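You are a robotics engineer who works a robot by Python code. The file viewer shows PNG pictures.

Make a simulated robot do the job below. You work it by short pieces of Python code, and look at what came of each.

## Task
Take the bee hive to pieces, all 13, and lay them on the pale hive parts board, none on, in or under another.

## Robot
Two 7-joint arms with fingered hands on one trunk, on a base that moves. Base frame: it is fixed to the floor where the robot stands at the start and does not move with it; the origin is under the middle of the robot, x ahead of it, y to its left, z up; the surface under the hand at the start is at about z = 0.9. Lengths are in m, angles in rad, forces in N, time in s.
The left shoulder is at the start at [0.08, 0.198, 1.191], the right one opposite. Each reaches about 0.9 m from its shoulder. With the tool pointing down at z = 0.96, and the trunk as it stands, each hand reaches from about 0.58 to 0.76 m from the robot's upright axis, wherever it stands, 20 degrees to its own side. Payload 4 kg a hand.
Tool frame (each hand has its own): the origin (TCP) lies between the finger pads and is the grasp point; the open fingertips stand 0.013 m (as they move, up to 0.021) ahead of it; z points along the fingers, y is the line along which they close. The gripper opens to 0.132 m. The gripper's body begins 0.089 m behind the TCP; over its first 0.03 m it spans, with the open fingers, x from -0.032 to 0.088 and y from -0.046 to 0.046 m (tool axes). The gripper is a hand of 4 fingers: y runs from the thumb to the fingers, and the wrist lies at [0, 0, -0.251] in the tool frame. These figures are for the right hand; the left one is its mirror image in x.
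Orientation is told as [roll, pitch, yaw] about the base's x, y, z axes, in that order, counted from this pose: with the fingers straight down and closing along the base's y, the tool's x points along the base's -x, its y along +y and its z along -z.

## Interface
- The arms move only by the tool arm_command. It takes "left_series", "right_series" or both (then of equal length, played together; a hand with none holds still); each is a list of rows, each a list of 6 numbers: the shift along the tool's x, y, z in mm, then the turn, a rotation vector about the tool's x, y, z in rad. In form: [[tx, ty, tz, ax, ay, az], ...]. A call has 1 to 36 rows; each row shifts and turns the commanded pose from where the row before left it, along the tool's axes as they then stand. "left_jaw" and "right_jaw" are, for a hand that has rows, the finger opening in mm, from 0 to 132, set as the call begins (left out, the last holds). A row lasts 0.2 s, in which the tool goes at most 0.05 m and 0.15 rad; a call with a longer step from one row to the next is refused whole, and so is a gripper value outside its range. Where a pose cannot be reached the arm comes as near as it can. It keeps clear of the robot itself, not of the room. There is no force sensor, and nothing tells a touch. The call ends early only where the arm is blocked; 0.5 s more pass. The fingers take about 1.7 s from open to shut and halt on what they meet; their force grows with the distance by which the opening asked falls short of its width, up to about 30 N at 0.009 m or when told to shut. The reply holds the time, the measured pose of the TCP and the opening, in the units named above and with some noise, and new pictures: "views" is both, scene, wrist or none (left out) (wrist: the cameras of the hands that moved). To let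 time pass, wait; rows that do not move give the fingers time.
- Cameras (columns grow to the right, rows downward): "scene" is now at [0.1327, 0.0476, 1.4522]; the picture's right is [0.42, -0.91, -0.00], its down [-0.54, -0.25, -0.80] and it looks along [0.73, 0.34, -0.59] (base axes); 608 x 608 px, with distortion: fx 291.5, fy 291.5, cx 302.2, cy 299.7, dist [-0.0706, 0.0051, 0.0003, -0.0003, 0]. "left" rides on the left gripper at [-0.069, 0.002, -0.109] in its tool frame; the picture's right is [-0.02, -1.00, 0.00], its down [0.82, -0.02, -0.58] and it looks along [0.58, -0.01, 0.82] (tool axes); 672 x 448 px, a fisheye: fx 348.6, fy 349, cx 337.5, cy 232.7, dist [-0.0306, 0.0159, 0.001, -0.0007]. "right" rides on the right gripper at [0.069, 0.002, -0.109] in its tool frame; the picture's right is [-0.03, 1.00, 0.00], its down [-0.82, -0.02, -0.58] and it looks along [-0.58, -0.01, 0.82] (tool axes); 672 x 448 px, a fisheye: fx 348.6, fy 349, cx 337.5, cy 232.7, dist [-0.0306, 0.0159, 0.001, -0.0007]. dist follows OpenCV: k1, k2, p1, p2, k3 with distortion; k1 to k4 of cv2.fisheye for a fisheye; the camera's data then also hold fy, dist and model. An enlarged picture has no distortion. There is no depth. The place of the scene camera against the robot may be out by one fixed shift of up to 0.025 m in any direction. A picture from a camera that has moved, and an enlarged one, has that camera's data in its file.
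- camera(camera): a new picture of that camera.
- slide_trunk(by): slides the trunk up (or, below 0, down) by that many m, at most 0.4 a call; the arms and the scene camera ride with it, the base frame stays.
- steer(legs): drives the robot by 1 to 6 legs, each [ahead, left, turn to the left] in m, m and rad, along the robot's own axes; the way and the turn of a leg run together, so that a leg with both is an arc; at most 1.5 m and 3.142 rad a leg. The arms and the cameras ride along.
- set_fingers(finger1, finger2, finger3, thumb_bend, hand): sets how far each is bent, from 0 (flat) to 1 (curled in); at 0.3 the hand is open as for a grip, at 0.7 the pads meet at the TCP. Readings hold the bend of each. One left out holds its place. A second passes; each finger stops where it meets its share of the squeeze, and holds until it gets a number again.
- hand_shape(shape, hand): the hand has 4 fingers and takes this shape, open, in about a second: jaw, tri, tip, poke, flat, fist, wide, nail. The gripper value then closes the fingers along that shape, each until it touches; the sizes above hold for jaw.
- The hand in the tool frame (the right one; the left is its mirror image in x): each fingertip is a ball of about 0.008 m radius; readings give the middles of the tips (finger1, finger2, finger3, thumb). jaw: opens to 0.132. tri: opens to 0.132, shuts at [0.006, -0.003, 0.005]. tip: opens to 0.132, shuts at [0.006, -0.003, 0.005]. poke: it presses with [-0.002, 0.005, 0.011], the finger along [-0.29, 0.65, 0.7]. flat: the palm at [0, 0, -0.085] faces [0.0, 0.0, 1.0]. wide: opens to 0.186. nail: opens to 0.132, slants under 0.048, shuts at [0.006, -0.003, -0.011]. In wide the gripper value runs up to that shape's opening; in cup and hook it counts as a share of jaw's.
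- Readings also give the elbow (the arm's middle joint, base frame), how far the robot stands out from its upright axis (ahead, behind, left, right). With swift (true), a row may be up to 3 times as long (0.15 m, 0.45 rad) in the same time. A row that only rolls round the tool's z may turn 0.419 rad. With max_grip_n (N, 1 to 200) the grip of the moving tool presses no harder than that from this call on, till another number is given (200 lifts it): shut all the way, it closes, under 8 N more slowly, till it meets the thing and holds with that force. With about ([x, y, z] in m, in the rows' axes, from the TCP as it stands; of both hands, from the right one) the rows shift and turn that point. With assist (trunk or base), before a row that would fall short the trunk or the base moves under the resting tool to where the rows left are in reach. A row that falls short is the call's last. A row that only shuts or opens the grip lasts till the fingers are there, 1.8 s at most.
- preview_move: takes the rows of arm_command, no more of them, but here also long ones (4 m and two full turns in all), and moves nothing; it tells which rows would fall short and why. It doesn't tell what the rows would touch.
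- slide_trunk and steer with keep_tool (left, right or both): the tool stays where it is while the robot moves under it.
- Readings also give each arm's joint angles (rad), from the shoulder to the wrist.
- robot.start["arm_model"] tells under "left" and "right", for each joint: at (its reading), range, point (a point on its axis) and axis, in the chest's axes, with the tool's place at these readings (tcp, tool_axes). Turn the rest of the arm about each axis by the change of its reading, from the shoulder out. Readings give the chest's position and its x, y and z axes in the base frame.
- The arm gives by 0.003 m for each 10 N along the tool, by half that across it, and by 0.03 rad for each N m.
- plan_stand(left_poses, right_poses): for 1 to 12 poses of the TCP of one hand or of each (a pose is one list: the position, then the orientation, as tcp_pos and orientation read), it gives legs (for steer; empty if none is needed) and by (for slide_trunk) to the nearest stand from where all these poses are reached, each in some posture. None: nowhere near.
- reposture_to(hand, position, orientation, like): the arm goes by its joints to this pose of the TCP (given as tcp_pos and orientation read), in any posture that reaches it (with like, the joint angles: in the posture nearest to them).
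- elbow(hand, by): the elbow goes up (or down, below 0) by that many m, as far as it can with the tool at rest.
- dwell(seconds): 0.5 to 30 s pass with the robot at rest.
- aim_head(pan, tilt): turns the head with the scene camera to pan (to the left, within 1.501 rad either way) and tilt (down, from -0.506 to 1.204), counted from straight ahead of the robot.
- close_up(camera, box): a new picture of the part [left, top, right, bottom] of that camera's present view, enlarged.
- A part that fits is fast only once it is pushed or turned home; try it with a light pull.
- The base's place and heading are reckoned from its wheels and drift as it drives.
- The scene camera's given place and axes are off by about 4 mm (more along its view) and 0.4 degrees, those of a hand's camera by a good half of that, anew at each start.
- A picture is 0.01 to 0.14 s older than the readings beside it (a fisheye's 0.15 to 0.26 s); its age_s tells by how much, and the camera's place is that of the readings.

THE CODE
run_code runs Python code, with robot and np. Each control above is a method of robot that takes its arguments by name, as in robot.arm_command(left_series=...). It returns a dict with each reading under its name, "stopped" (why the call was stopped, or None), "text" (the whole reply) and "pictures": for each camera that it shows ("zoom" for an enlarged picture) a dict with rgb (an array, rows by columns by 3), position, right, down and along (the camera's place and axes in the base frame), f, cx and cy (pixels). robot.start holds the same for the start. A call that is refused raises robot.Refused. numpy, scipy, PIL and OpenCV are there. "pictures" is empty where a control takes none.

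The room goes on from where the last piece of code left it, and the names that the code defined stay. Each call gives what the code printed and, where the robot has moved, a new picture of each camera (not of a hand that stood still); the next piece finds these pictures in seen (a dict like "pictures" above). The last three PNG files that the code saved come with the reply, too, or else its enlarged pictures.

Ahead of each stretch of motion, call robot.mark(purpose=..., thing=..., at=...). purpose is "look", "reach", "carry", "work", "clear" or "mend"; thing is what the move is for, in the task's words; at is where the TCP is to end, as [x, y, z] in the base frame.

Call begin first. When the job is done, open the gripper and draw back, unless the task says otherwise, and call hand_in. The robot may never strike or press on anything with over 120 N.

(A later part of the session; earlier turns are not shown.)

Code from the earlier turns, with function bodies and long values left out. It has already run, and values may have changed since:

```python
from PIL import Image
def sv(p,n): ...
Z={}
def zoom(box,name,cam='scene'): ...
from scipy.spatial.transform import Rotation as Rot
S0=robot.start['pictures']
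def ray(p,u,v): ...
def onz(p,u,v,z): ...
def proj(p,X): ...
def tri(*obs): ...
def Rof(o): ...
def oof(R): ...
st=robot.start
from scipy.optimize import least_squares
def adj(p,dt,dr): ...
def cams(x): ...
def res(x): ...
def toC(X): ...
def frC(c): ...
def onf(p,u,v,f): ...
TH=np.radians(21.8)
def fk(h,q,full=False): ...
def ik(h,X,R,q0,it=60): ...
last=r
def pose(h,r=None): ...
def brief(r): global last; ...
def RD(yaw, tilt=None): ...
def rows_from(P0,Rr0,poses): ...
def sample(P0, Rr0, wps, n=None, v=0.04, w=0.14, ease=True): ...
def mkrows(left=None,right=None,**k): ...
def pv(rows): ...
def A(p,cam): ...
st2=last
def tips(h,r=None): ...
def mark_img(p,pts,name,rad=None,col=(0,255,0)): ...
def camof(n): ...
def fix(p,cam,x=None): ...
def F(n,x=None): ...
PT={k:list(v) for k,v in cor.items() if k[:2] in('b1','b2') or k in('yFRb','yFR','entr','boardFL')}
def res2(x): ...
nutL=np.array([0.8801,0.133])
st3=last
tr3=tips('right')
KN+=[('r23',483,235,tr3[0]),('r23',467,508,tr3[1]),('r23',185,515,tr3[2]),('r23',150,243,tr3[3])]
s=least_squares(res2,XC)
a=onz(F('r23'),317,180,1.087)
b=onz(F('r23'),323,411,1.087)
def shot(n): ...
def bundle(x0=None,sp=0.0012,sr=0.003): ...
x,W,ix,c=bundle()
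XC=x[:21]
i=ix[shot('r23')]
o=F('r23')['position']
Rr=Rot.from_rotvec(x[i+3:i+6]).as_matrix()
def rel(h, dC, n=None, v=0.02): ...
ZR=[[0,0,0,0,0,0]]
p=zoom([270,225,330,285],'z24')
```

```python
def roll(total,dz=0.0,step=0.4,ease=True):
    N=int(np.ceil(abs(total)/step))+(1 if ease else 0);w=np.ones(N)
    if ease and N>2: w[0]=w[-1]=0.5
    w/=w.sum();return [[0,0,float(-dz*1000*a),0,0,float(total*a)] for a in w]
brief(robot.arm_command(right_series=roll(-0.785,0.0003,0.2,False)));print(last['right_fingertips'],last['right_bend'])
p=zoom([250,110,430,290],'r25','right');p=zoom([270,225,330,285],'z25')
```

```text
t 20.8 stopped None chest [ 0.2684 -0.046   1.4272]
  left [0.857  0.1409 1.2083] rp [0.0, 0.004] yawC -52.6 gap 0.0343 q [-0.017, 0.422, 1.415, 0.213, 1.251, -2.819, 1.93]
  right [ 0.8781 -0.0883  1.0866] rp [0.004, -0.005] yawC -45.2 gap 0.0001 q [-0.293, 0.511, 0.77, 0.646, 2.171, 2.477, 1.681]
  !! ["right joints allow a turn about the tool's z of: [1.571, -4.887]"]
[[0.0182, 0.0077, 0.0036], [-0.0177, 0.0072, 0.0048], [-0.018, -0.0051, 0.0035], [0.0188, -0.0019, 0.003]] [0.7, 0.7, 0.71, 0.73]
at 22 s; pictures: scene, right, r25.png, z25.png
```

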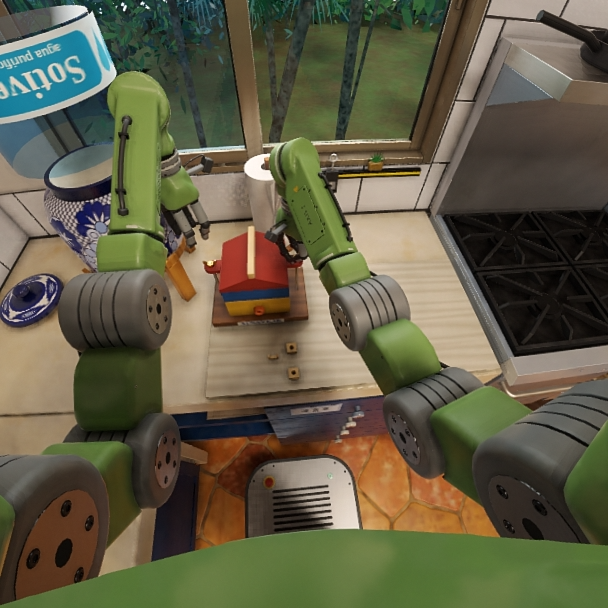

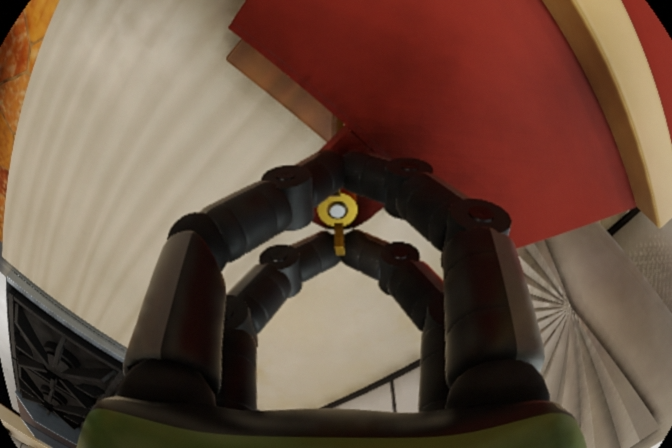

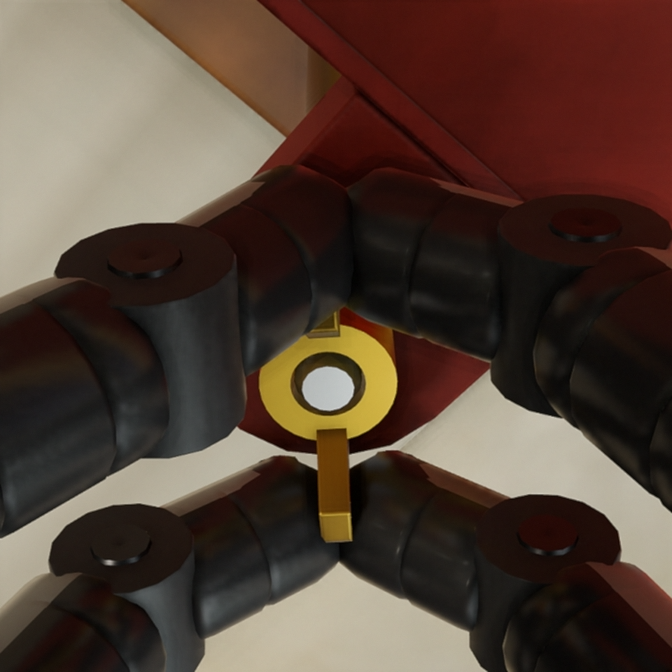

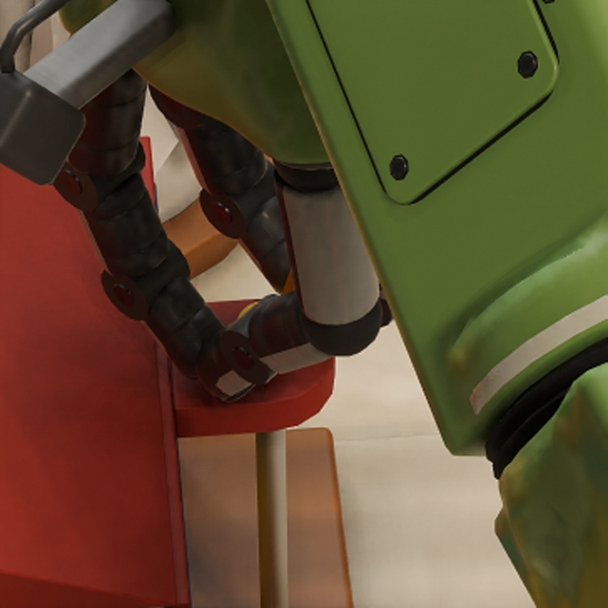

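```python
brief(robot.arm_command(right_series=roll(-4.712,0.0015,0.4)));print(last['right_fingertips'],last['right_bend'])
p=zoom([250,110,430,290],'r26','right');p=zoom([270,225,330,285],'z26')
```

```text
t 25.3 stopped None chest [ 0.2664 -0.047   1.4125]
  left [0.8563 0.1412 1.2088] rp [0.0, 0.003] yawC -52.6 gap 0.0343 q [-0.017, 0.464, 1.44, 0.152, 1.271, -2.838, 1.95]
  right [ 0.8768 -0.0889  1.0864] rp [-0.004, -0.003] yawC -135.0 gap 0.0001 q [-0.29, 0.513, 1.117, 0.154, 2.346, 2.232, -2.869]
  !! ["right joints allow a turn about the tool's z of: [6.283, -0.175]"]
[[0.0184, 0.0067, 0.0041], [-0.0179, 0.0068, 0.0045], [-0.018, -0.0051, 0.0035], [0.021, -0.003, 0.0032]] [0.71, 0.71, 0.71, 0.73]
at 25 s; pictures: scene, right, r26.png, z26.png
```

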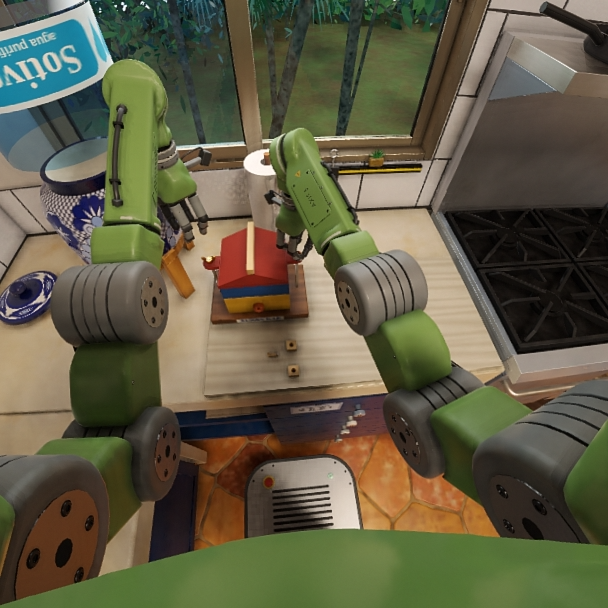

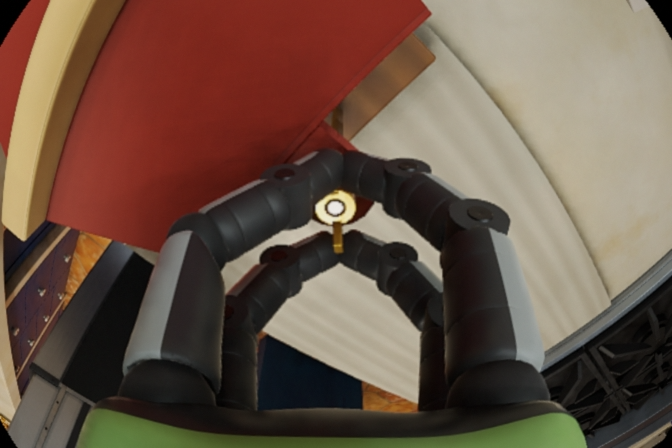

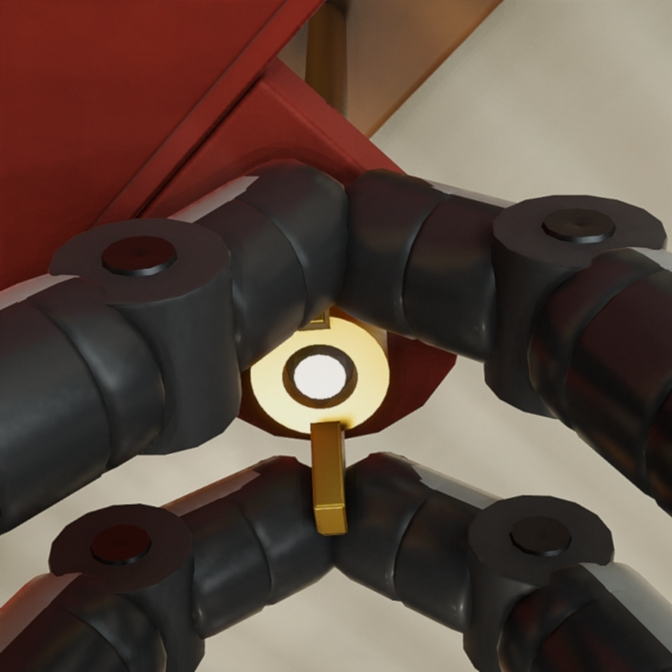

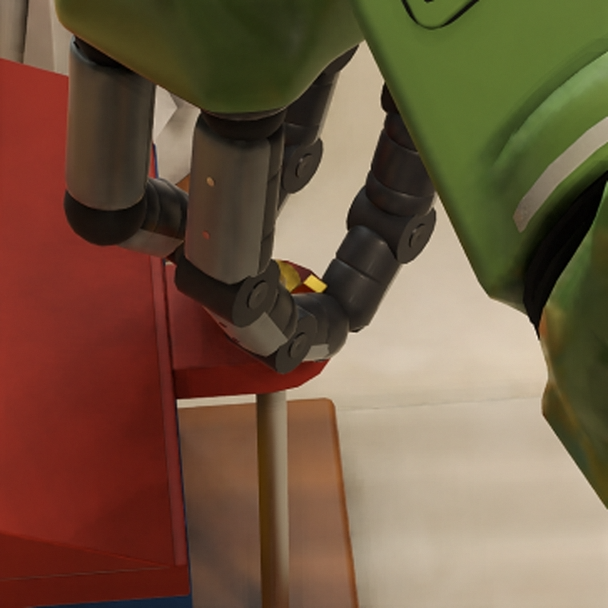

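```python
brief(robot.arm_command(right_series=[[0,0,-2.5,0,0,0]]));print(last['right_fingertips'],last['right_bend'])
p=zoom([250,110,430,290],'r27','right');p=zoom([305,180,365,240],'r27b','right')
```

```text
t 26.0 stopped None chest [ 0.268  -0.0474  1.4121]
  left [0.8568 0.1406 1.2087] rp [0.0, 0.004] yawC -52.6 gap 0.0343 q [-0.017, 0.464, 1.44, 0.152, 1.271, -2.84, 1.95]
  right [ 0.8768 -0.0889  1.0867] rp [-0.003, -0.004] yawC -135.2 gap 0.0001 q [-0.29, 0.51, 1.108, 0.173, 2.337, 2.248, -2.873]
  !! ["right joints allow a turn about the tool's z of: [6.283, -0.175]"]
[[0.0184, 0.0067, 0.0041], [-0.0179, 0.0068, 0.0045], [-0.018, -0.0051, 0.0035], [0.021, -0.003, 0.0032]] [0.71, 0.71, 0.72, 0.73]
at 26 s; pictures: scene, r27.png, r27b.png
```

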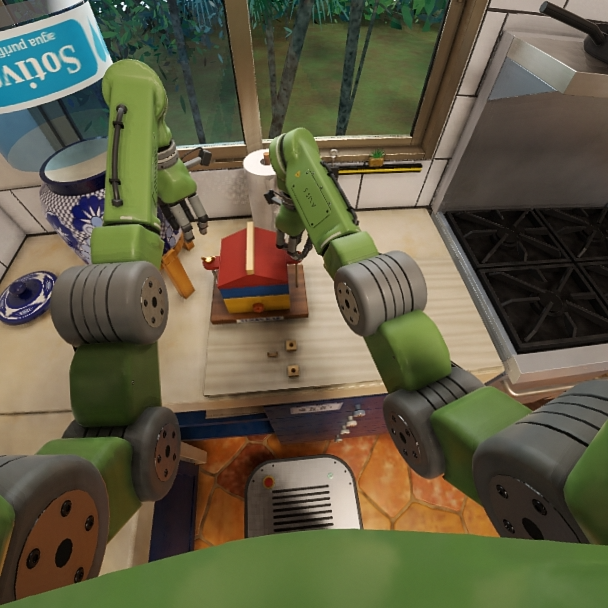

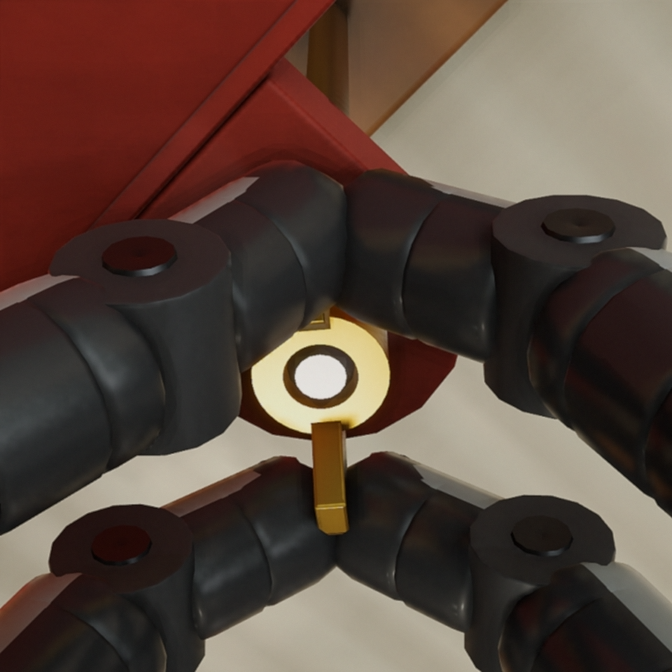

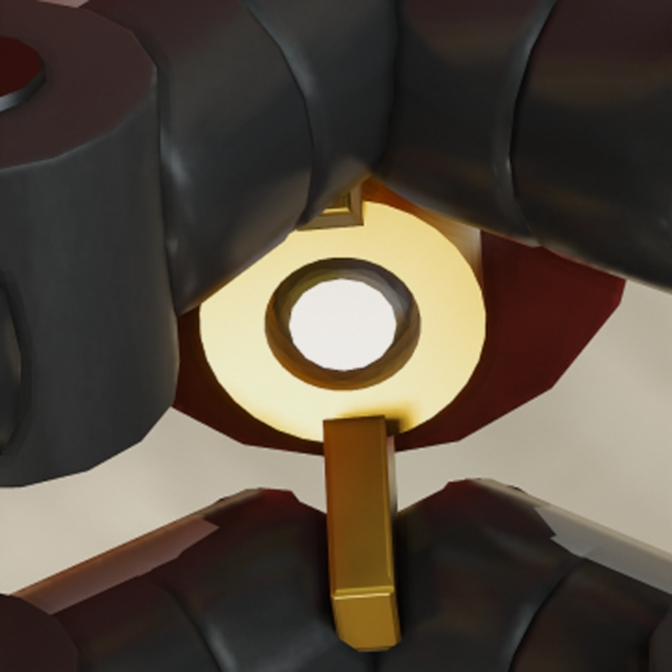

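```python
zoom([20,120,180,280],'z28');zoom([0,40,260,300],'l28','left')
```

```text
at 26 s; pictures: z28.png, l28.png
```

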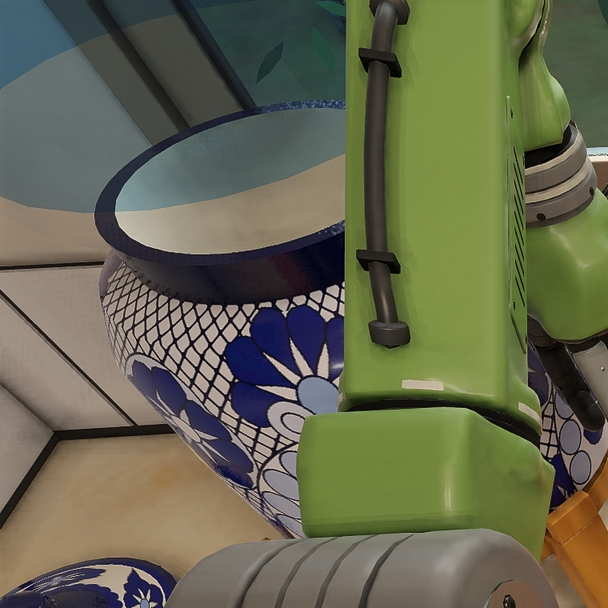

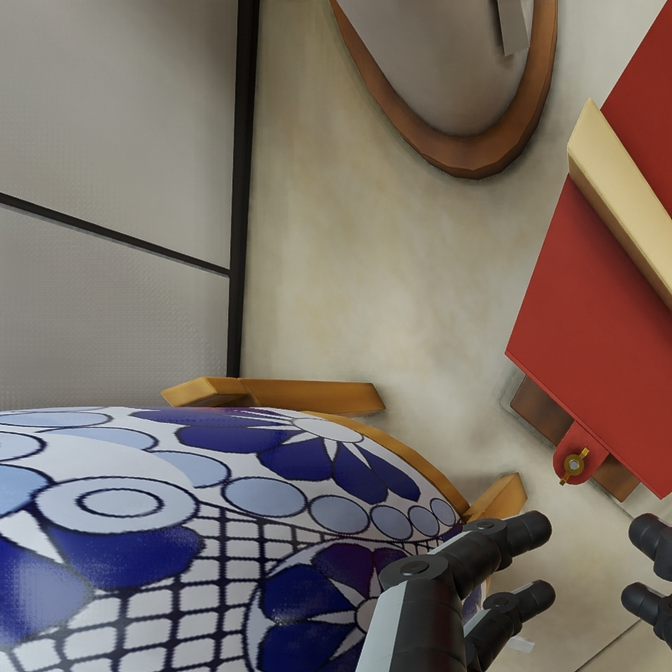

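```python
rim=[('d1',116,102),('d1',170,80),('d1',250,73),('d1',340,77),('d1',380,92),('d1',330,108),('d1',250,113),('d1',160,114),('z28',95,218),('z28',125,163),('z28',200,122),('z28',300,101),('z28',125,250),('z28',200,262),('z28',300,250)]
def rr(x): return [np.linalg.norm(toC(onz(F(n),u,v,x[2]))[:2]-x[:2])-x[3] for n,u,v in rim]
s=least_squares(rr,[1,.36,1.29,.1]);print(s.x,np.round(s.fun,3));cc=s.x[:2]
for n,u,v in [('d1',84,195),('d1',90,260),('d1',125,380),('d1',452,200),('d1',461,260),('d1',465,330),('z28',99,295),('z28',120,365),('z28',200,455),('l28',0,411),('l28',100,407),('l28',200,406),('l28',300,413)]:
    o,d=ray(F(n),u,v);o=toC(o);d=toC(d);t=((cc-o[:2])@d[:2])/(d[:2]@d[:2]);X=o+t*d;print(n,round(np.linalg.norm(X[:2]-cc),4),round(X[2],3))
print(np.linalg.norm(cc-nutL),np.degrees(np.arctan2(*(cc-nutL)[::-1])))
# extent of the left hand camera
z=F('z22');pl,Rl=pose('left',st2)
for u,v in [(204,38),(190,97),(150,15),(160,8)]:
    o,d=ray(z,u,v);n_=Rl[:,1]
    for y in (-0.02,0,0.02):
        t=((pl+y*n_-o)@n_)/(d@n_);print(Rl.T@(o+t*d-pl),end=' ')
    print()
```

```text
[1.0103 0.3627 1.2972 0.0949] [-0.001  0.001 -0.002 -0.006  0.006  0.005 -0.009 -0.002  0.002  0.003  0.002 -0.001  0.    -0.001  0.004]
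d1 0.1335 1.237
d1 0.143 1.191
d1 0.1449 1.093
d1 0.1453 1.213
d1 0.1476 1.164
d1 0.1447 1.102
z28 0.1201 1.272
z28 0.1389 1.232
z28 0.1425 1.156
l28 0.1382 1.174
l28 0.1386 1.143
l28 0.1374 1.097
l28 0.1294 1.02
0.26405203258918825 60.4598246493839
[-0.0839 -0.02   -0.1381] [-0.0933  0.     -0.1259] [-0.1027  0.02   -0.1138] 
[-0.0713 -0.02   -0.1184] [-0.0802 -0.     -0.1055] [-0.0891  0.02   -0.0925] 
[-0.0648 -0.02   -0.1544] [-0.0734 -0.     -0.143 ] [-0.082   0.02   -0.1316] 
[-0.0695 -0.02   -0.1554] [-0.0783  0.     -0.144 ] [-0.0871  0.02   -0.1326]
at 26 s; pictures: none, as the robot has not moved
```

```python
def rollmove(h,dC,total,N=None,prof=None,lead=0):
    # roll about the tool's z by total while shifting by dC (counter axes); prof(t)->extra shift
    p,R=pose(h);N=N or int(np.ceil(abs(total)/0.41))+1;w=np.ones(N);w[0]=w[-1]=0.5;w/=w.sum();t=np.r_[np.zeros(lead),np.cumsum(w)]
    poses=[(p+frC(np.array(dC)*a+(prof(a) if prof else 0)),R@Rot.from_euler('z',total*a).as_matrix()) for a in t]
    rw=rows_from(p,R,poses)
    for r_ in rw: r_[3]=r_[4]=0.0
    return rw
pl=toC(pose('left')[0]);yl=np.degrees(last['left_orientation'][2]-TH)
L=rollmove('left',np.array([0.8803,0.133,1.116])-pl,np.radians(yl+270),17,lead=3)
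Rr=[[0,0,-0.7,0,0,0]]*3+rollmove('right',[0,0,-0.0035],2*np.pi,17,prof=lambda a:np.array([0,0,0.0035*(a-a**6)]))
pv(dict(left_series=L,right_series=Rr))
```

```text
preview {'left_series': 20, 'right_series': 20} every row is in reach
left fingertips at the last pose, as now bent (base frame): [[0.736, 0.456, 1.112], [0.75, 0.423, 1.112], [0.796, 0.442, 1.112], [0.783, 0.475, 1.112]]
right fingertips at the last pose, as now bent (base frame): [[0.859, 0.257, 1.086], [0.845, 0.224, 1.086], [0.834, 0.229, 1.086], [0.851, 0.263, 1.087]]
at 26 s; pictures: scene
```

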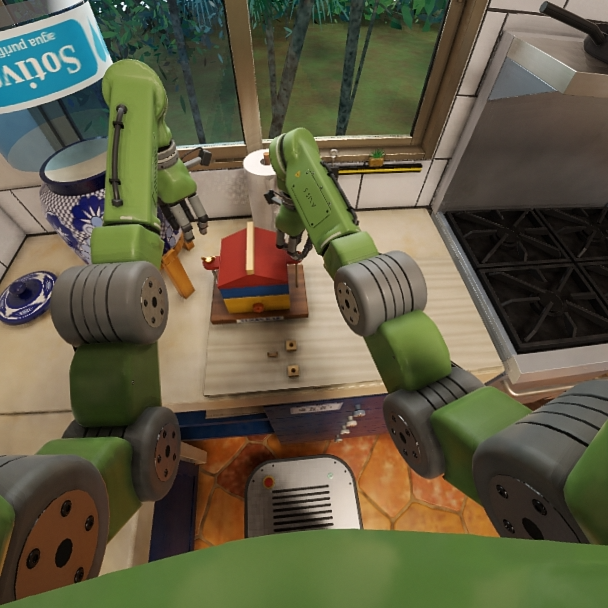

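```python
Rr=[[0,0,-0.7,0,0,0]]*3+rollmove('right',[0,0,-0.0045],2*np.pi,17,prof=lambda a:np.array([0,0,0.0045*(a-a**6)]))
robot.mark(purpose='reach',thing='left wing nut, and a new grip on the right wing nut',at=list(frC([*nutL,1.088])))
brief(robot.arm_command(left_series=L,right_series=Rr,left_jaw=20,right_jaw=32))
st4=last
p=zoom([250,110,430,290],'r29','right')
p=zoom([250,110,430,290],'l29','left');mark_img(F('l29'),np.r_[tips('left'),[W['rodL'],W['wLi'],W['wLo']]],'l29');print(proj(F('l29'),np.r_[tips('left'),[W['rodL'],W['wLi'],W['wLo']]]))
```

```text
Traceback (most recent call last):
  File "code28", line 3, in <module>
    brief(robot.arm_command(left_series=L,right_series=Rr,left_jaw=20,right_jaw=32))
          ~~~~~~~~~~~~~~~~~^^^^^^^^^^^^^^^^^^^^^^^^^^^^^^^^^^^^^^^^^^^^^^^^^^^^^^^^
Refused: row 5 steps farther than a row can; nothing moved
at 26 s; pictures: scene
```

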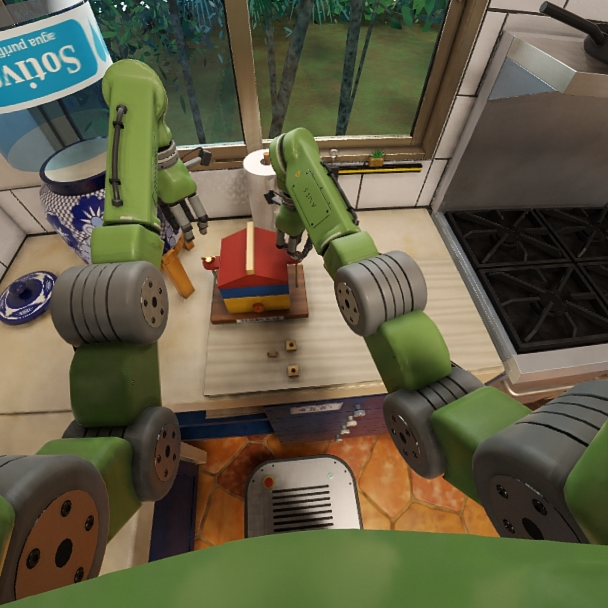

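```python
L=rollmove('left',np.array([0.8803,0.133,1.116])-pl,np.radians(yl+270),27)
Rr=[[0,0,-0.7,0,0,0]]*3+roll(2*np.pi,0,0.3)+[[0,0,2.25,0,0,0]]*2
print(len(L),len(Rr),max(r_[5] for r_ in L))
brief(robot.arm_command(left_series=L,right_series=Rr,left_jaw=20,right_jaw=32))
st4=last
p=zoom([250,110,430,290],'r29','right')
p=zoom([250,110,430,290],'l29','left');mark_img(F('l29'),np.r_[tips('left'),[W['rodL'],W['wLi'],W['wLo']]],'l29');print(proj(F('l29'),np.r_[tips('left'),[W['rodL'],W['wLi'],W['wLo']]]))
```

```text
27 27 0.1459195078249974
t 32.5 stopped None chest [ 0.2662 -0.0465  1.4293]
  left [0.878  0.1319 1.1153] rp [0.003, -0.001] yawC 90.0 gap 0.0199 q [-0.03, 0.407, 0.974, 0.606, 1.084, -2.623, -2.021]
  right [ 0.8759 -0.0886  1.0882] rp [-0.003, -0.002] yawC -134.7 gap 0.0324 q [-0.291, 0.67, 0.328, 1.035, 1.941, 2.758, 3.007]
  !! ["left joints allow a turn about the tool's z of: [1.047, -5.236]", "right joints allow a turn about the tool's z of: [0.0, -6.283]"]
[[148.745  166.9031]
 [168.8066 464.12  ]
 [483.2446 472.7436]
 [518.0047 182.2297]
 [344.0049 211.038 ]
 [338.152  337.8265]
 [349.5141 120.3417]]
at 32 s; pictures: scene, right, left, r29.png, l29.png
```

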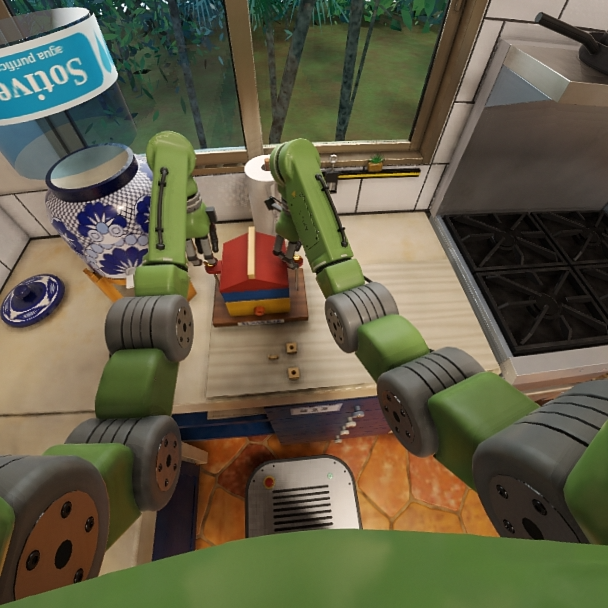

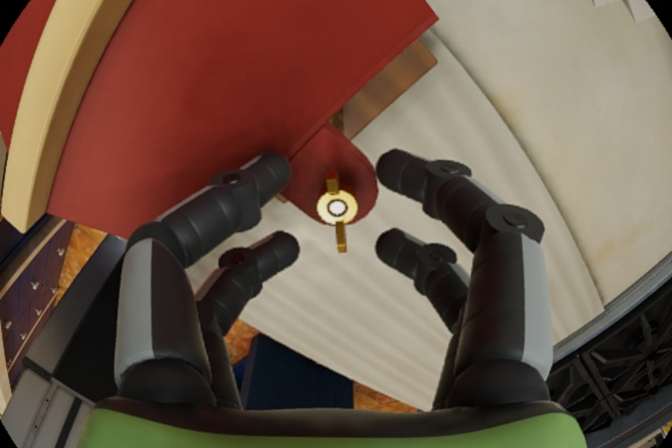

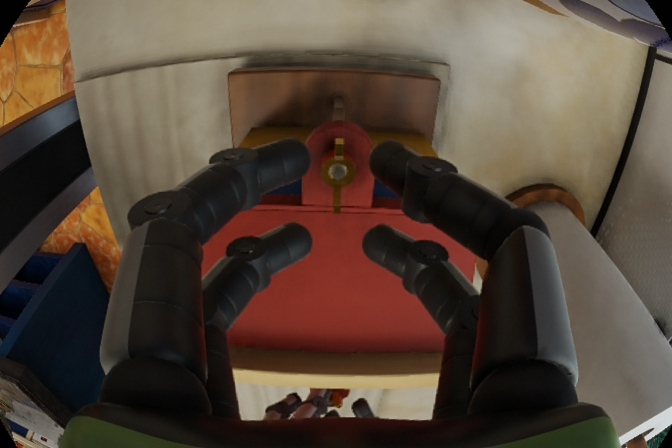

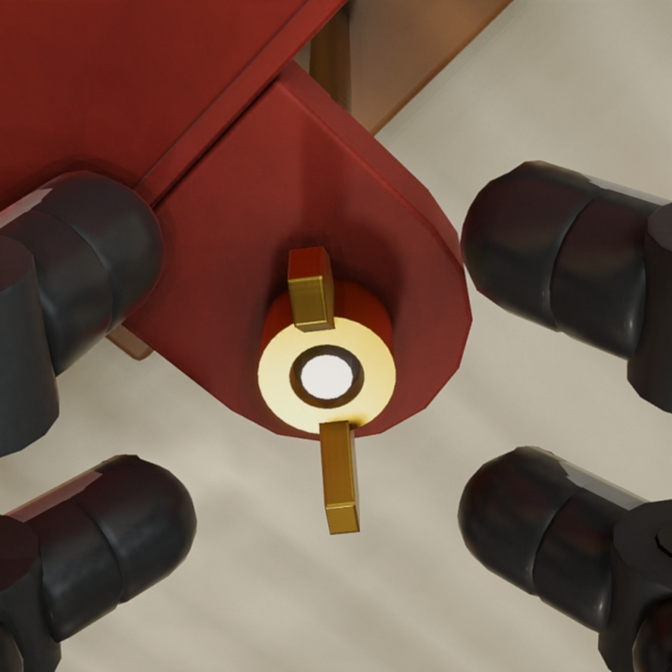

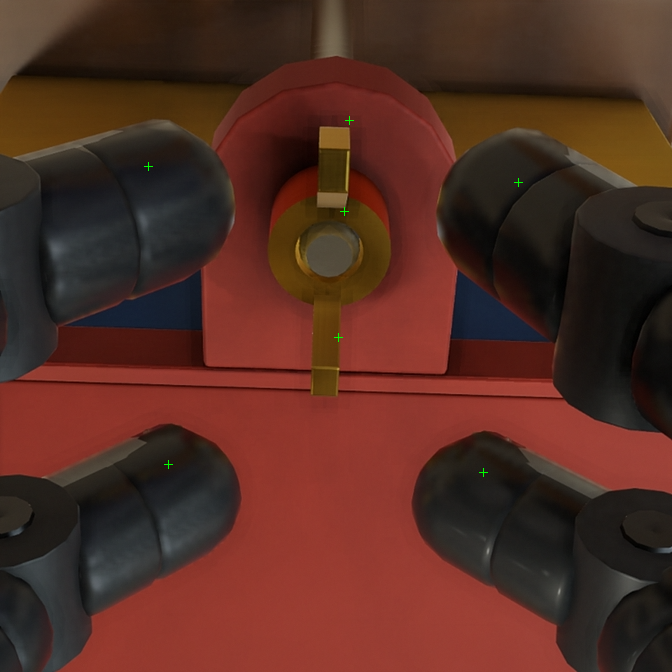

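```python
r=robot.close_up(camera='left',box=[250,110,430,290]);print(r.keys())
r=robot.camera(camera='left');print(r.keys());print(r['text'])
def camtool(p,r,h):
    P,R=pose(h,r);return R.T@(p['position']-P),R.T@np.stack([p['right'],p['down'],p['along']],1)
for h in ['left','right']: print(camtool(S0[h],st,h))
print(camtool(Z['l22'],st2,'left'),camtool(Z['l29'],st4,'left'),camtool(Z['r22'],st2,'right'),camtool(Z['r23'],st3,'right'),sep='\n')
print(r['pictures']['left']['position'],Z['l29']['position'])
```

```text
dict_keys(['stopped', 'text', '3.47 times; it has an f, cx and cy of its own', 'pictures'])
dict_keys(['stopped', 'text', 'taken', 'pictures'])
taken
(array([-0.0699,  0.001 , -0.1103]), array([[-0.0257,  0.8153,  0.5786],
       [-0.9997, -0.0207, -0.0151],
       [-0.0003, -0.5786,  0.8155]]))
(array([ 0.0686,  0.003 , -0.1092]), array([[-0.023 , -0.8168, -0.5765],
       [ 0.9997, -0.0188, -0.0133],
       [ 0.0001, -0.5767,  0.817 ]]))
(array([-0.072 ,  0.0013, -0.1089]), array([[-0.0265,  0.8159,  0.5776],
       [-0.9996, -0.0218, -0.0152],
       [ 0.0002, -0.5778,  0.8161]]))
(array([-0.0675,  0.0012, -0.1084]), array([[-0.0253,  0.8159,  0.5777],
       [-0.9997, -0.0205, -0.0146],
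       [-0.0001, -0.5778,  0.8162]]))
(array([ 0.0697,  0.0015, -0.1099]), array([[-0.0235, -0.8167, -0.5767],
       [ 0.9998, -0.0201, -0.0124],
       [-0.0015, -0.5768,  0.8169]]))
(array([ 0.0678,  0.0002, -0.1089]), array([[-0.0239, -0.8163, -0.5771],
       [ 0.9997, -0.0199, -0.0135],
       [-0.0006, -0.5773,  0.8165]]))
[0.7403 0.5107 1.2238] [0.7403 0.5107 1.2238]
at 32 s; pictures: 071_zoom.png
```

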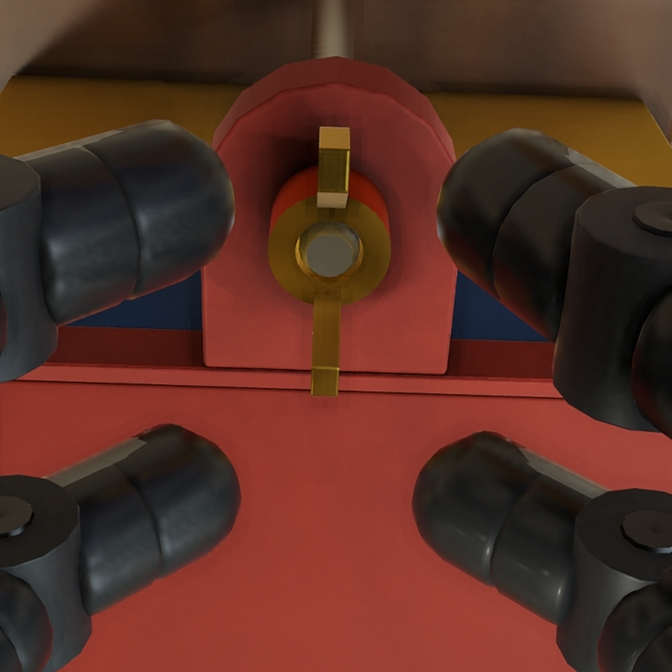

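```python
def orth(B):
    U,_,Vt=np.linalg.svd(B);return U@Vt
NOM={'left':(np.array([-0.0692,0.0015,-0.1092]),orth(np.array([[-0.0258,0.8157,0.578],[-0.9997,-0.021,-0.015],[-0.0001,-0.578,0.816]]))),
     'right':(np.array([0.0690,0.0018,-0.1092]),orth(np.array([[-0.0235,-0.8166,-0.5768],[0.9997,-0.0196,-0.0131],[-0.0006,-0.577,0.8168]])))}
def toolof(p,h):
    B=orth(np.stack([p['right'],p['down'],p['along']],1));R=B@NOM[h][1].T;return p['position']-R@NOM[h][0],R
def ntips(p,h,gap):
    P,R=toolof(p,h);y=gap/2+0.008;s=1 if h=='right' else -1
    return P+np.array([[s*.018,y,.005],[-s*.018,y,.005],[-s*.018,-y,.005],[s*.018,-y,.005]])@R.T
a=ntips(Z['l22'],'left',.0343);b=ntips(Z['r22'],'right',.132);c=ntips(Z['r23'],'right',.0196);d=ntips(Z['l29'],'left',.0199);e=ntips(Z['r29'],'right',.0324)
a0=ntips(S0['left'],'left',.132);b0=ntips(S0['right'],'right',.132)
KN=[('t1',240,414,b0[0]),('t2',295,460,a0[2]),('t2',403,335,a0[3]),
 ('l22',112,181,a[0]),('l22',137,442,a[1]),('l22',516,453,a[2]),('l22',557,191,a[3]),
 ('r22',564,294,b[0]),('r22',533,387,b[1]),('r22',134,395,b[2]),('r22',98,307,b[3]),
 ('z22',110,337,a[0]),('z22',102,429,a[2]),('z22',170,394,a[3]),('z22',512,278,b[0]),
 ('r23',487,238,c[0]),('r23',470,511,c[1]),('r23',182,518,c[2]),('r23',147,246,c[3]),
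 ('l29',156,199,d[0]),('l29',175,491,d[1]),('l29',479,498,d[2]),('l29',516,206,d[3]),
 ('r29',538,237,e[0]),('r29',523,511,e[1]),('r29',132,519,e[2]),('r29',86,247,e[3])]
PT['rodL'].append(('l29',329,250));PT['wLo'].append(('l29',334,138));PT['wLi'].append(('l29',325,381));PT['earLi'].append(('l29',446,373))
PT['rodR'].append(('r29',326,376))
x,W,ix,c_=bundle(sp=0.0008,sr=0.002);XC=x[:21];print(c_,XC)
for s_,i in ix.items(): print(s_[0],toC(np.array(s_[1:])),toC(x[i:i+3]),toC(x[i+3:i+6]))
for k in W:
    if k[0]!='b': print(k,toC(W[k]))
for n,u,v,X in KN:
    o,d_=ray(F(n),u,v);print(n,round(np.linalg.norm(np.cross(X-o,d_)),4),end=';')
print()
for n,h in [('l29','left'),('r29','right'),('r24','right'),('r26','right')]: print(n,toC(toolof(Z[n],h)[0]))
```

```text
65.25637317016394 [-0.0011 -0.0001 -0.0003 -0.0065  0.0003 -0.0036  0.0015 -0.0014 -0.0055  0.0002 -0.0077  0.0015 -0.0001  0.0012  0.0022 -0.0016 -0.0042 -0.0008
 -0.0048  0.0017 -0.012 ]
left [0.6902 0.1863 1.0962] [ 0.     -0.0002 -0.    ] [-0.0002 -0.0001  0.0001]
left [0.877  0.1993 1.2238] [ 0.0011 -0.0004 -0.0006] [ 0.0003 -0.0009  0.0003]
left [0.9018 0.0839 1.3171] [-0.0015 -0.0004  0.0005] [0.0012 0.0009 0.0002]
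right [ 0.4946 -0.278   1.0963] [0.0001 0.     0.0001] [ 0.0002 -0.     -0.0002]
right [ 0.8257 -0.1255  1.3486] [-0.0015  0.0002  0.0001] [0.     0.0012 0.    ]
right [ 0.8775 -0.0195  1.2265] [ 0.0019  0.0004 -0.0004] [-0.0001 -0.0003  0.0005]
right [ 0.9262 -0.0404  1.1964] [-0.     -0.0005  0.0002] [-0.0005  0.0001  0.0002]
scene [ 0.1409 -0.0051  1.4522] [-0.0002  0.0001 -0.    ] [0.0005 0.0006 0.0003]
scene [ 0.3842 -0.0548  1.6457] [ 0.0002 -0.0001 -0.    ] [-0.0009  0.0006  0.0003]
yFRb [ 0.8002 -0.0634  0.9387]
yFR [ 0.8033 -0.0632  1.0071]
entr [0.7928 0.0216 0.9662]
rodR [ 0.8779 -0.0878  1.0832]
rodL [0.8794 0.1305 1.0822]
wLo [0.8798 0.1459 1.0883]
wLi [0.8791 0.116  1.0896]
wRi [ 0.878  -0.0734  1.0899]
wRo [ 0.8776 -0.102   1.0909]
hFR [0.8004 0.014  1.1222]
hFL [0.8008 0.0296 1.1225]
roofFL [0.8004 0.1055 1.0714]
B2 [ 0.6305 -0.057   0.9267]
B1 [ 0.6995 -0.0572  0.9281]
rodRb [ 0.8778 -0.0876  0.9392]
earRi [ 0.8954 -0.0639  1.0718]
earLi [0.8968 0.1061 1.0708]
roofBR [ 0.9574 -0.0637  1.0694]
t1 0.0008;t2 0.0008;t2 0.0009;l22 0.0005;l22 0.0005;l22 0.0006;l22 0.0002;r22 0.0005;r22 0.0007;r22 0.0009;r22 0.0006;z22 0.0019;z22 0.0012;z22 0.0009;z22 0.0013;r23 0.0006;r23 0.0003;r23 0.0002;r23 0.0006;l29 0.0003;l29 0.0004;l29 0.0001;l29 0.0004;r29 0.0008;r29 0.0002;r29 0.0004;r29 0.0006;
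l29 [0.8782 0.1302 1.1145]
r29 [ 0.8759 -0.0882  1.0875]
r24 [ 0.8772 -0.0891  1.0866]
r26 [ 0.8766 -0.0894  1.0873]
at 32 s; pictures: none, as the robot has not moved
```

```python
robot.mark(purpose='reach',thing='left wing nut',at=list(frC([0.8785,0.131,1.087])))
brief(robot.arm_command(left_series=rel('left',[0.0002,0.0008,-0.027],3)))
robot.mark(purpose='work',thing='both wing nuts: grip and unscrew',at=list(last['right_tcp_pos']))
brief(robot.arm_command(left_series=ZR,right_series=ZR,left_jaw=0,right_jaw=0,max_grip_n=20))
def roll2(total,dz,N=17):
    w=np.ones(N);w[0]=w[-1]=0.5;w/=w.sum();return [[0,0,float(-dz*1000*a),0,0,float(total*a)] for a in w]
rows=dict(left_series=roll2(-5.236,0.002),right_series=roll2(-6.283,0.0028));t=pv(rows)
p=zoom([250,110,430,290],'l30','left')
```

```text
t 33.6 stopped None chest [ 0.2661 -0.0464  1.4293]
  left [0.8784 0.1328 1.0901] rp [0.004, -0.001] yawC 90.1 gap 0.0199 q [-0.028, 0.393, 0.897, 0.665, 1.026, -2.553, -2.08]
  right [ 0.8758 -0.0886  1.0883] rp [-0.003, -0.002] yawC -134.7 gap 0.0324 q [-0.291, 0.67, 0.328, 1.035, 1.941, 2.758, 3.007]
  !! ["left joints allow a turn about the tool's z of: [1.047, -5.236]"]
t 35.5 stopped None chest [ 0.2663 -0.0463  1.4292]
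  left [0.878  0.1336 1.0882] rp [0.004, -0.002] yawC 90.1 gap 0.0 q [-0.028, 0.393, 0.892, 0.667, 1.023, -2.55, -2.082]
  right [ 0.8775 -0.0886  1.088 ] rp [-0.001, -0.004] yawC -134.8 gap 0.0001 q [-0.29, 0.67, 0.326, 1.035, 1.941, 2.756, 3.009]
  !! ["left joints allow a turn about the tool's z of: [1.047, -5.236]", "right joints allow a turn about the tool's z of: [0.0, -6.283]"]
preview {'left_series': 17, 'right_series': 17} every row is in reach
left fingertips at the last pose, as now bent (base frame): [[0.773, 0.468, 1.087], [0.75, 0.439, 1.087], [0.761, 0.431, 1.085], [0.781, 0.462, 1.087]]
right fingertips at the last pose, as now bent (base frame): [[0.857, 0.258, 1.089], [0.847, 0.223, 1.087], [0.835, 0.228, 1.087], [0.848, 0.263, 1.089]]
at 35 s; pictures: scene, right, left, l30.png
```

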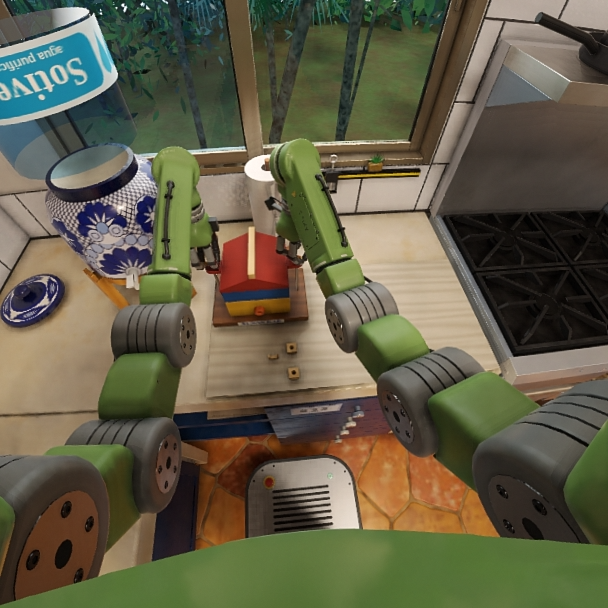

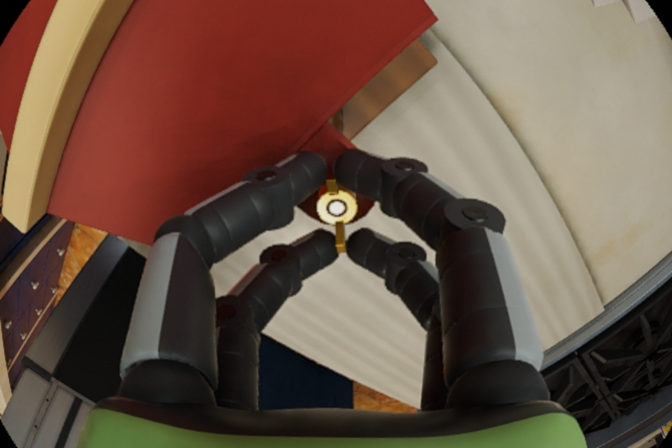

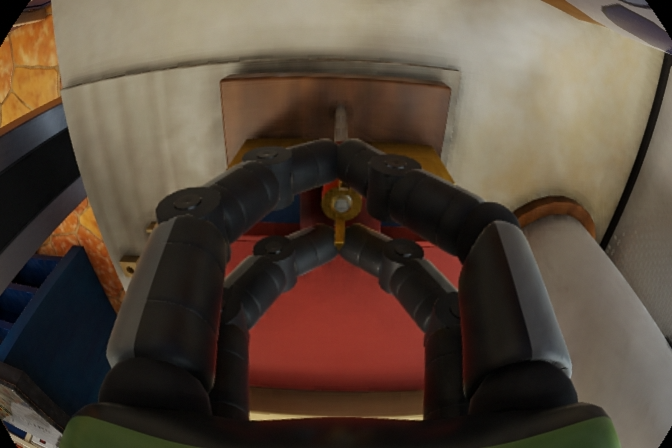

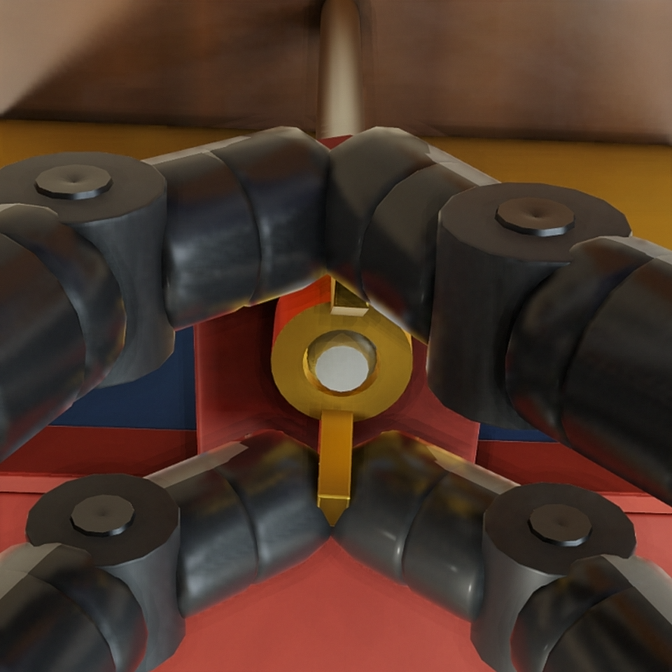

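```python
brief(robot.arm_command(**rows))
p=zoom([305,175,365,235],'r31','right');p=zoom([305,175,365,235],'l31','left')
```

```text
t 39.4 stopped None chest [ 0.2671 -0.0472  1.4195]
  left [0.8782 0.1332 1.0894] rp [0.007, -0.001] yawC 30.5 gap 0.0 q [-0.03, 0.37, 1.237, 0.202, 0.82, -2.278, 2.962]
  right [ 0.8747 -0.0899  1.0906] rp [-0.006, -0.006] yawC -134.7 gap 0.0012 q [-0.29, 0.497, 1.087, 0.209, 2.33, 2.257, -2.89]
  !! ["left joints allow a turn about the tool's z of: [6.283, 0.0]", "right joints allow a turn about the tool's z of: [6.283, -0.175]"]
at 39 s; pictures: scene, left, r31.png, l31.png
```

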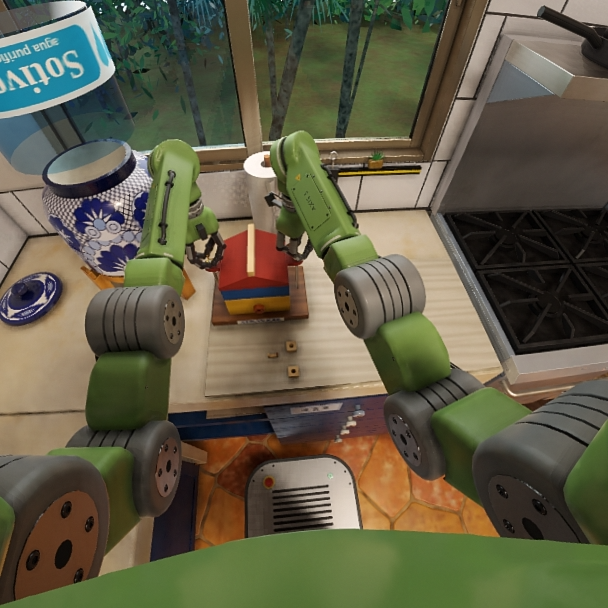

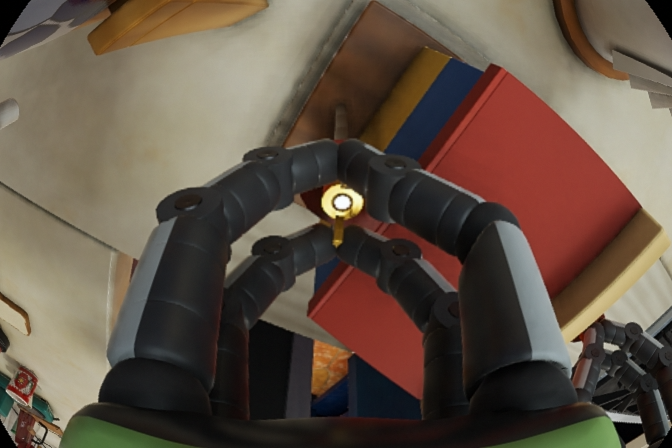

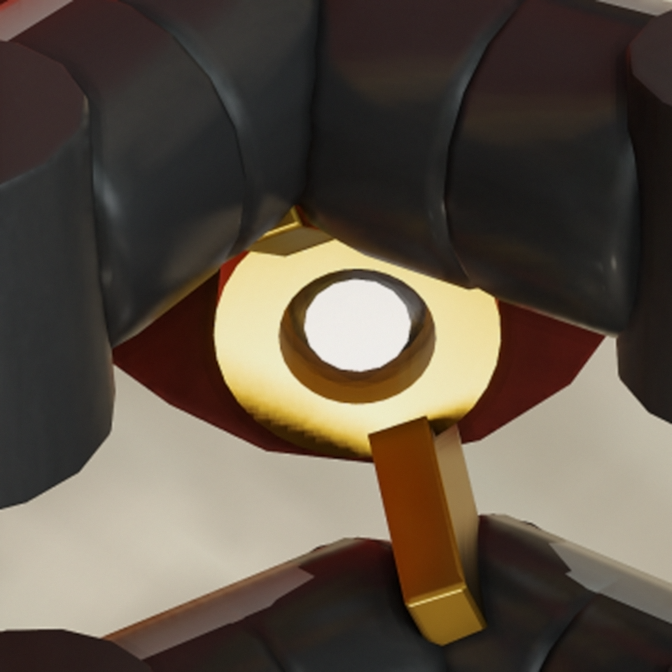

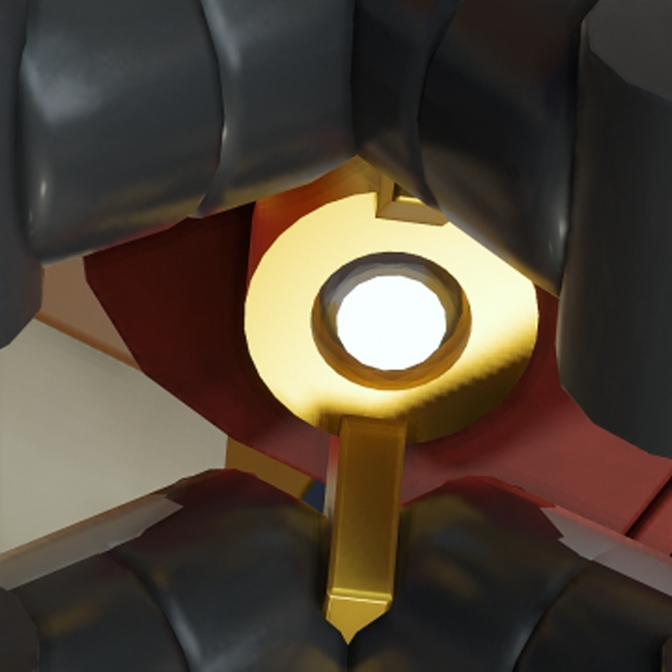

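```python
def cycle(ret,stroke,tag,up=0.00275,down=0.0015):
    hs=list(ret)
    robot.mark(purpose='work',thing='wing nuts: regrip and unscrew another turn',at=list(last[hs[0]+'_tcp_pos']))
    back={h+'_series':[[0,0,-0.7,0,0,0]]*3+roll2(ret[h],0)[:-1]+[[0,0,2.1+down*1000,0,0,roll2(ret[h],0)[-1][5]]] for h in hs}
    for h in hs:
        s_=back[h+'_series'];a=s_[-1][5];s_[-1]=[0,0,0,0,0,a];s_.append([0,0,2.1+down*1000,0,0,0])
    t=robot.preview_move(**back)['text']
    if 'every row' not in t: print(t);return
    r=brief(robot.arm_command(**back,**{h+'_jaw':32 for h in hs}))
    if r['stopped'] or 'out of reach' in r['text']: return
    for h in hs: zoom([250,110,430,290],h[0]+tag+'o',h)
    r=robot.arm_command(**{h+'_series':ZR for h in hs},**{h+'_jaw':0 for h in hs},max_grip_n=20)
    fw={h+'_series':roll2(-stroke[h],up) for h in hs}
    t=robot.preview_move(**fw)['text']
    if 'every row' not in t: print(t);brief(r);return
    brief(robot.arm_command(**fw))
    ims=[]
    for h in hs: zoom([305,175,365,235],h[0]+tag,h);ims.append(np.hstack([Z[h[0]+tag+'o']['rgb'],Z[h[0]+tag]['rgb']]))
    for h,im in zip(hs,ims): Image.fromarray(im).save('cyc_'+h+'.png')
cycle({'left':6.27,'right':6.0},{'left':6.27,'right':6.0},'32',down=0.0013)
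```

```text
t 44.7 stopped None chest [ 0.266  -0.046   1.4178]
  left [0.8784 0.1331 1.0889] rp [0.002, 0.0] yawC 30.7 gap 0.0308 q [-0.028, 0.452, 0.742, 0.836, 1.19, -2.751, -2.95]
  right [ 0.8746 -0.0887  1.0911] rp [-0.005, 0.0] yawC -118.7 gap 0.0339 q [-0.29, 0.623, 0.487, 0.927, 1.93, 2.773, 2.716]
  !! ["left joints allow a turn about the tool's z of: [0.175, -6.283]", "right joints allow a turn about the tool's z of: [0.349, -6.109]"]
t 50.8 stopped None chest [ 0.2658 -0.0474  1.4205]
  left [0.8759 0.1342 1.0905] rp [0.01, -0.001] yawC 30.5 gap 0.0009 q [-0.03, 0.368, 1.23, 0.222, 0.831, -2.299, 2.974]
  right [ 0.8747 -0.0892  1.0907] rp [-0.003, -0.006] yawC -135.2 gap 0.0039 q [-0.29, 0.504, 1.061, 0.241, 2.313, 2.279, -2.897]
  !! ["left joints allow a turn about the tool's z of: [6.283, 0.0]", "right joints allow a turn about the tool's z of: [6.283, -0.175]"]
at 51 s; pictures: scene, right, r32.png, cyc_left.png, cyc_right.png
```

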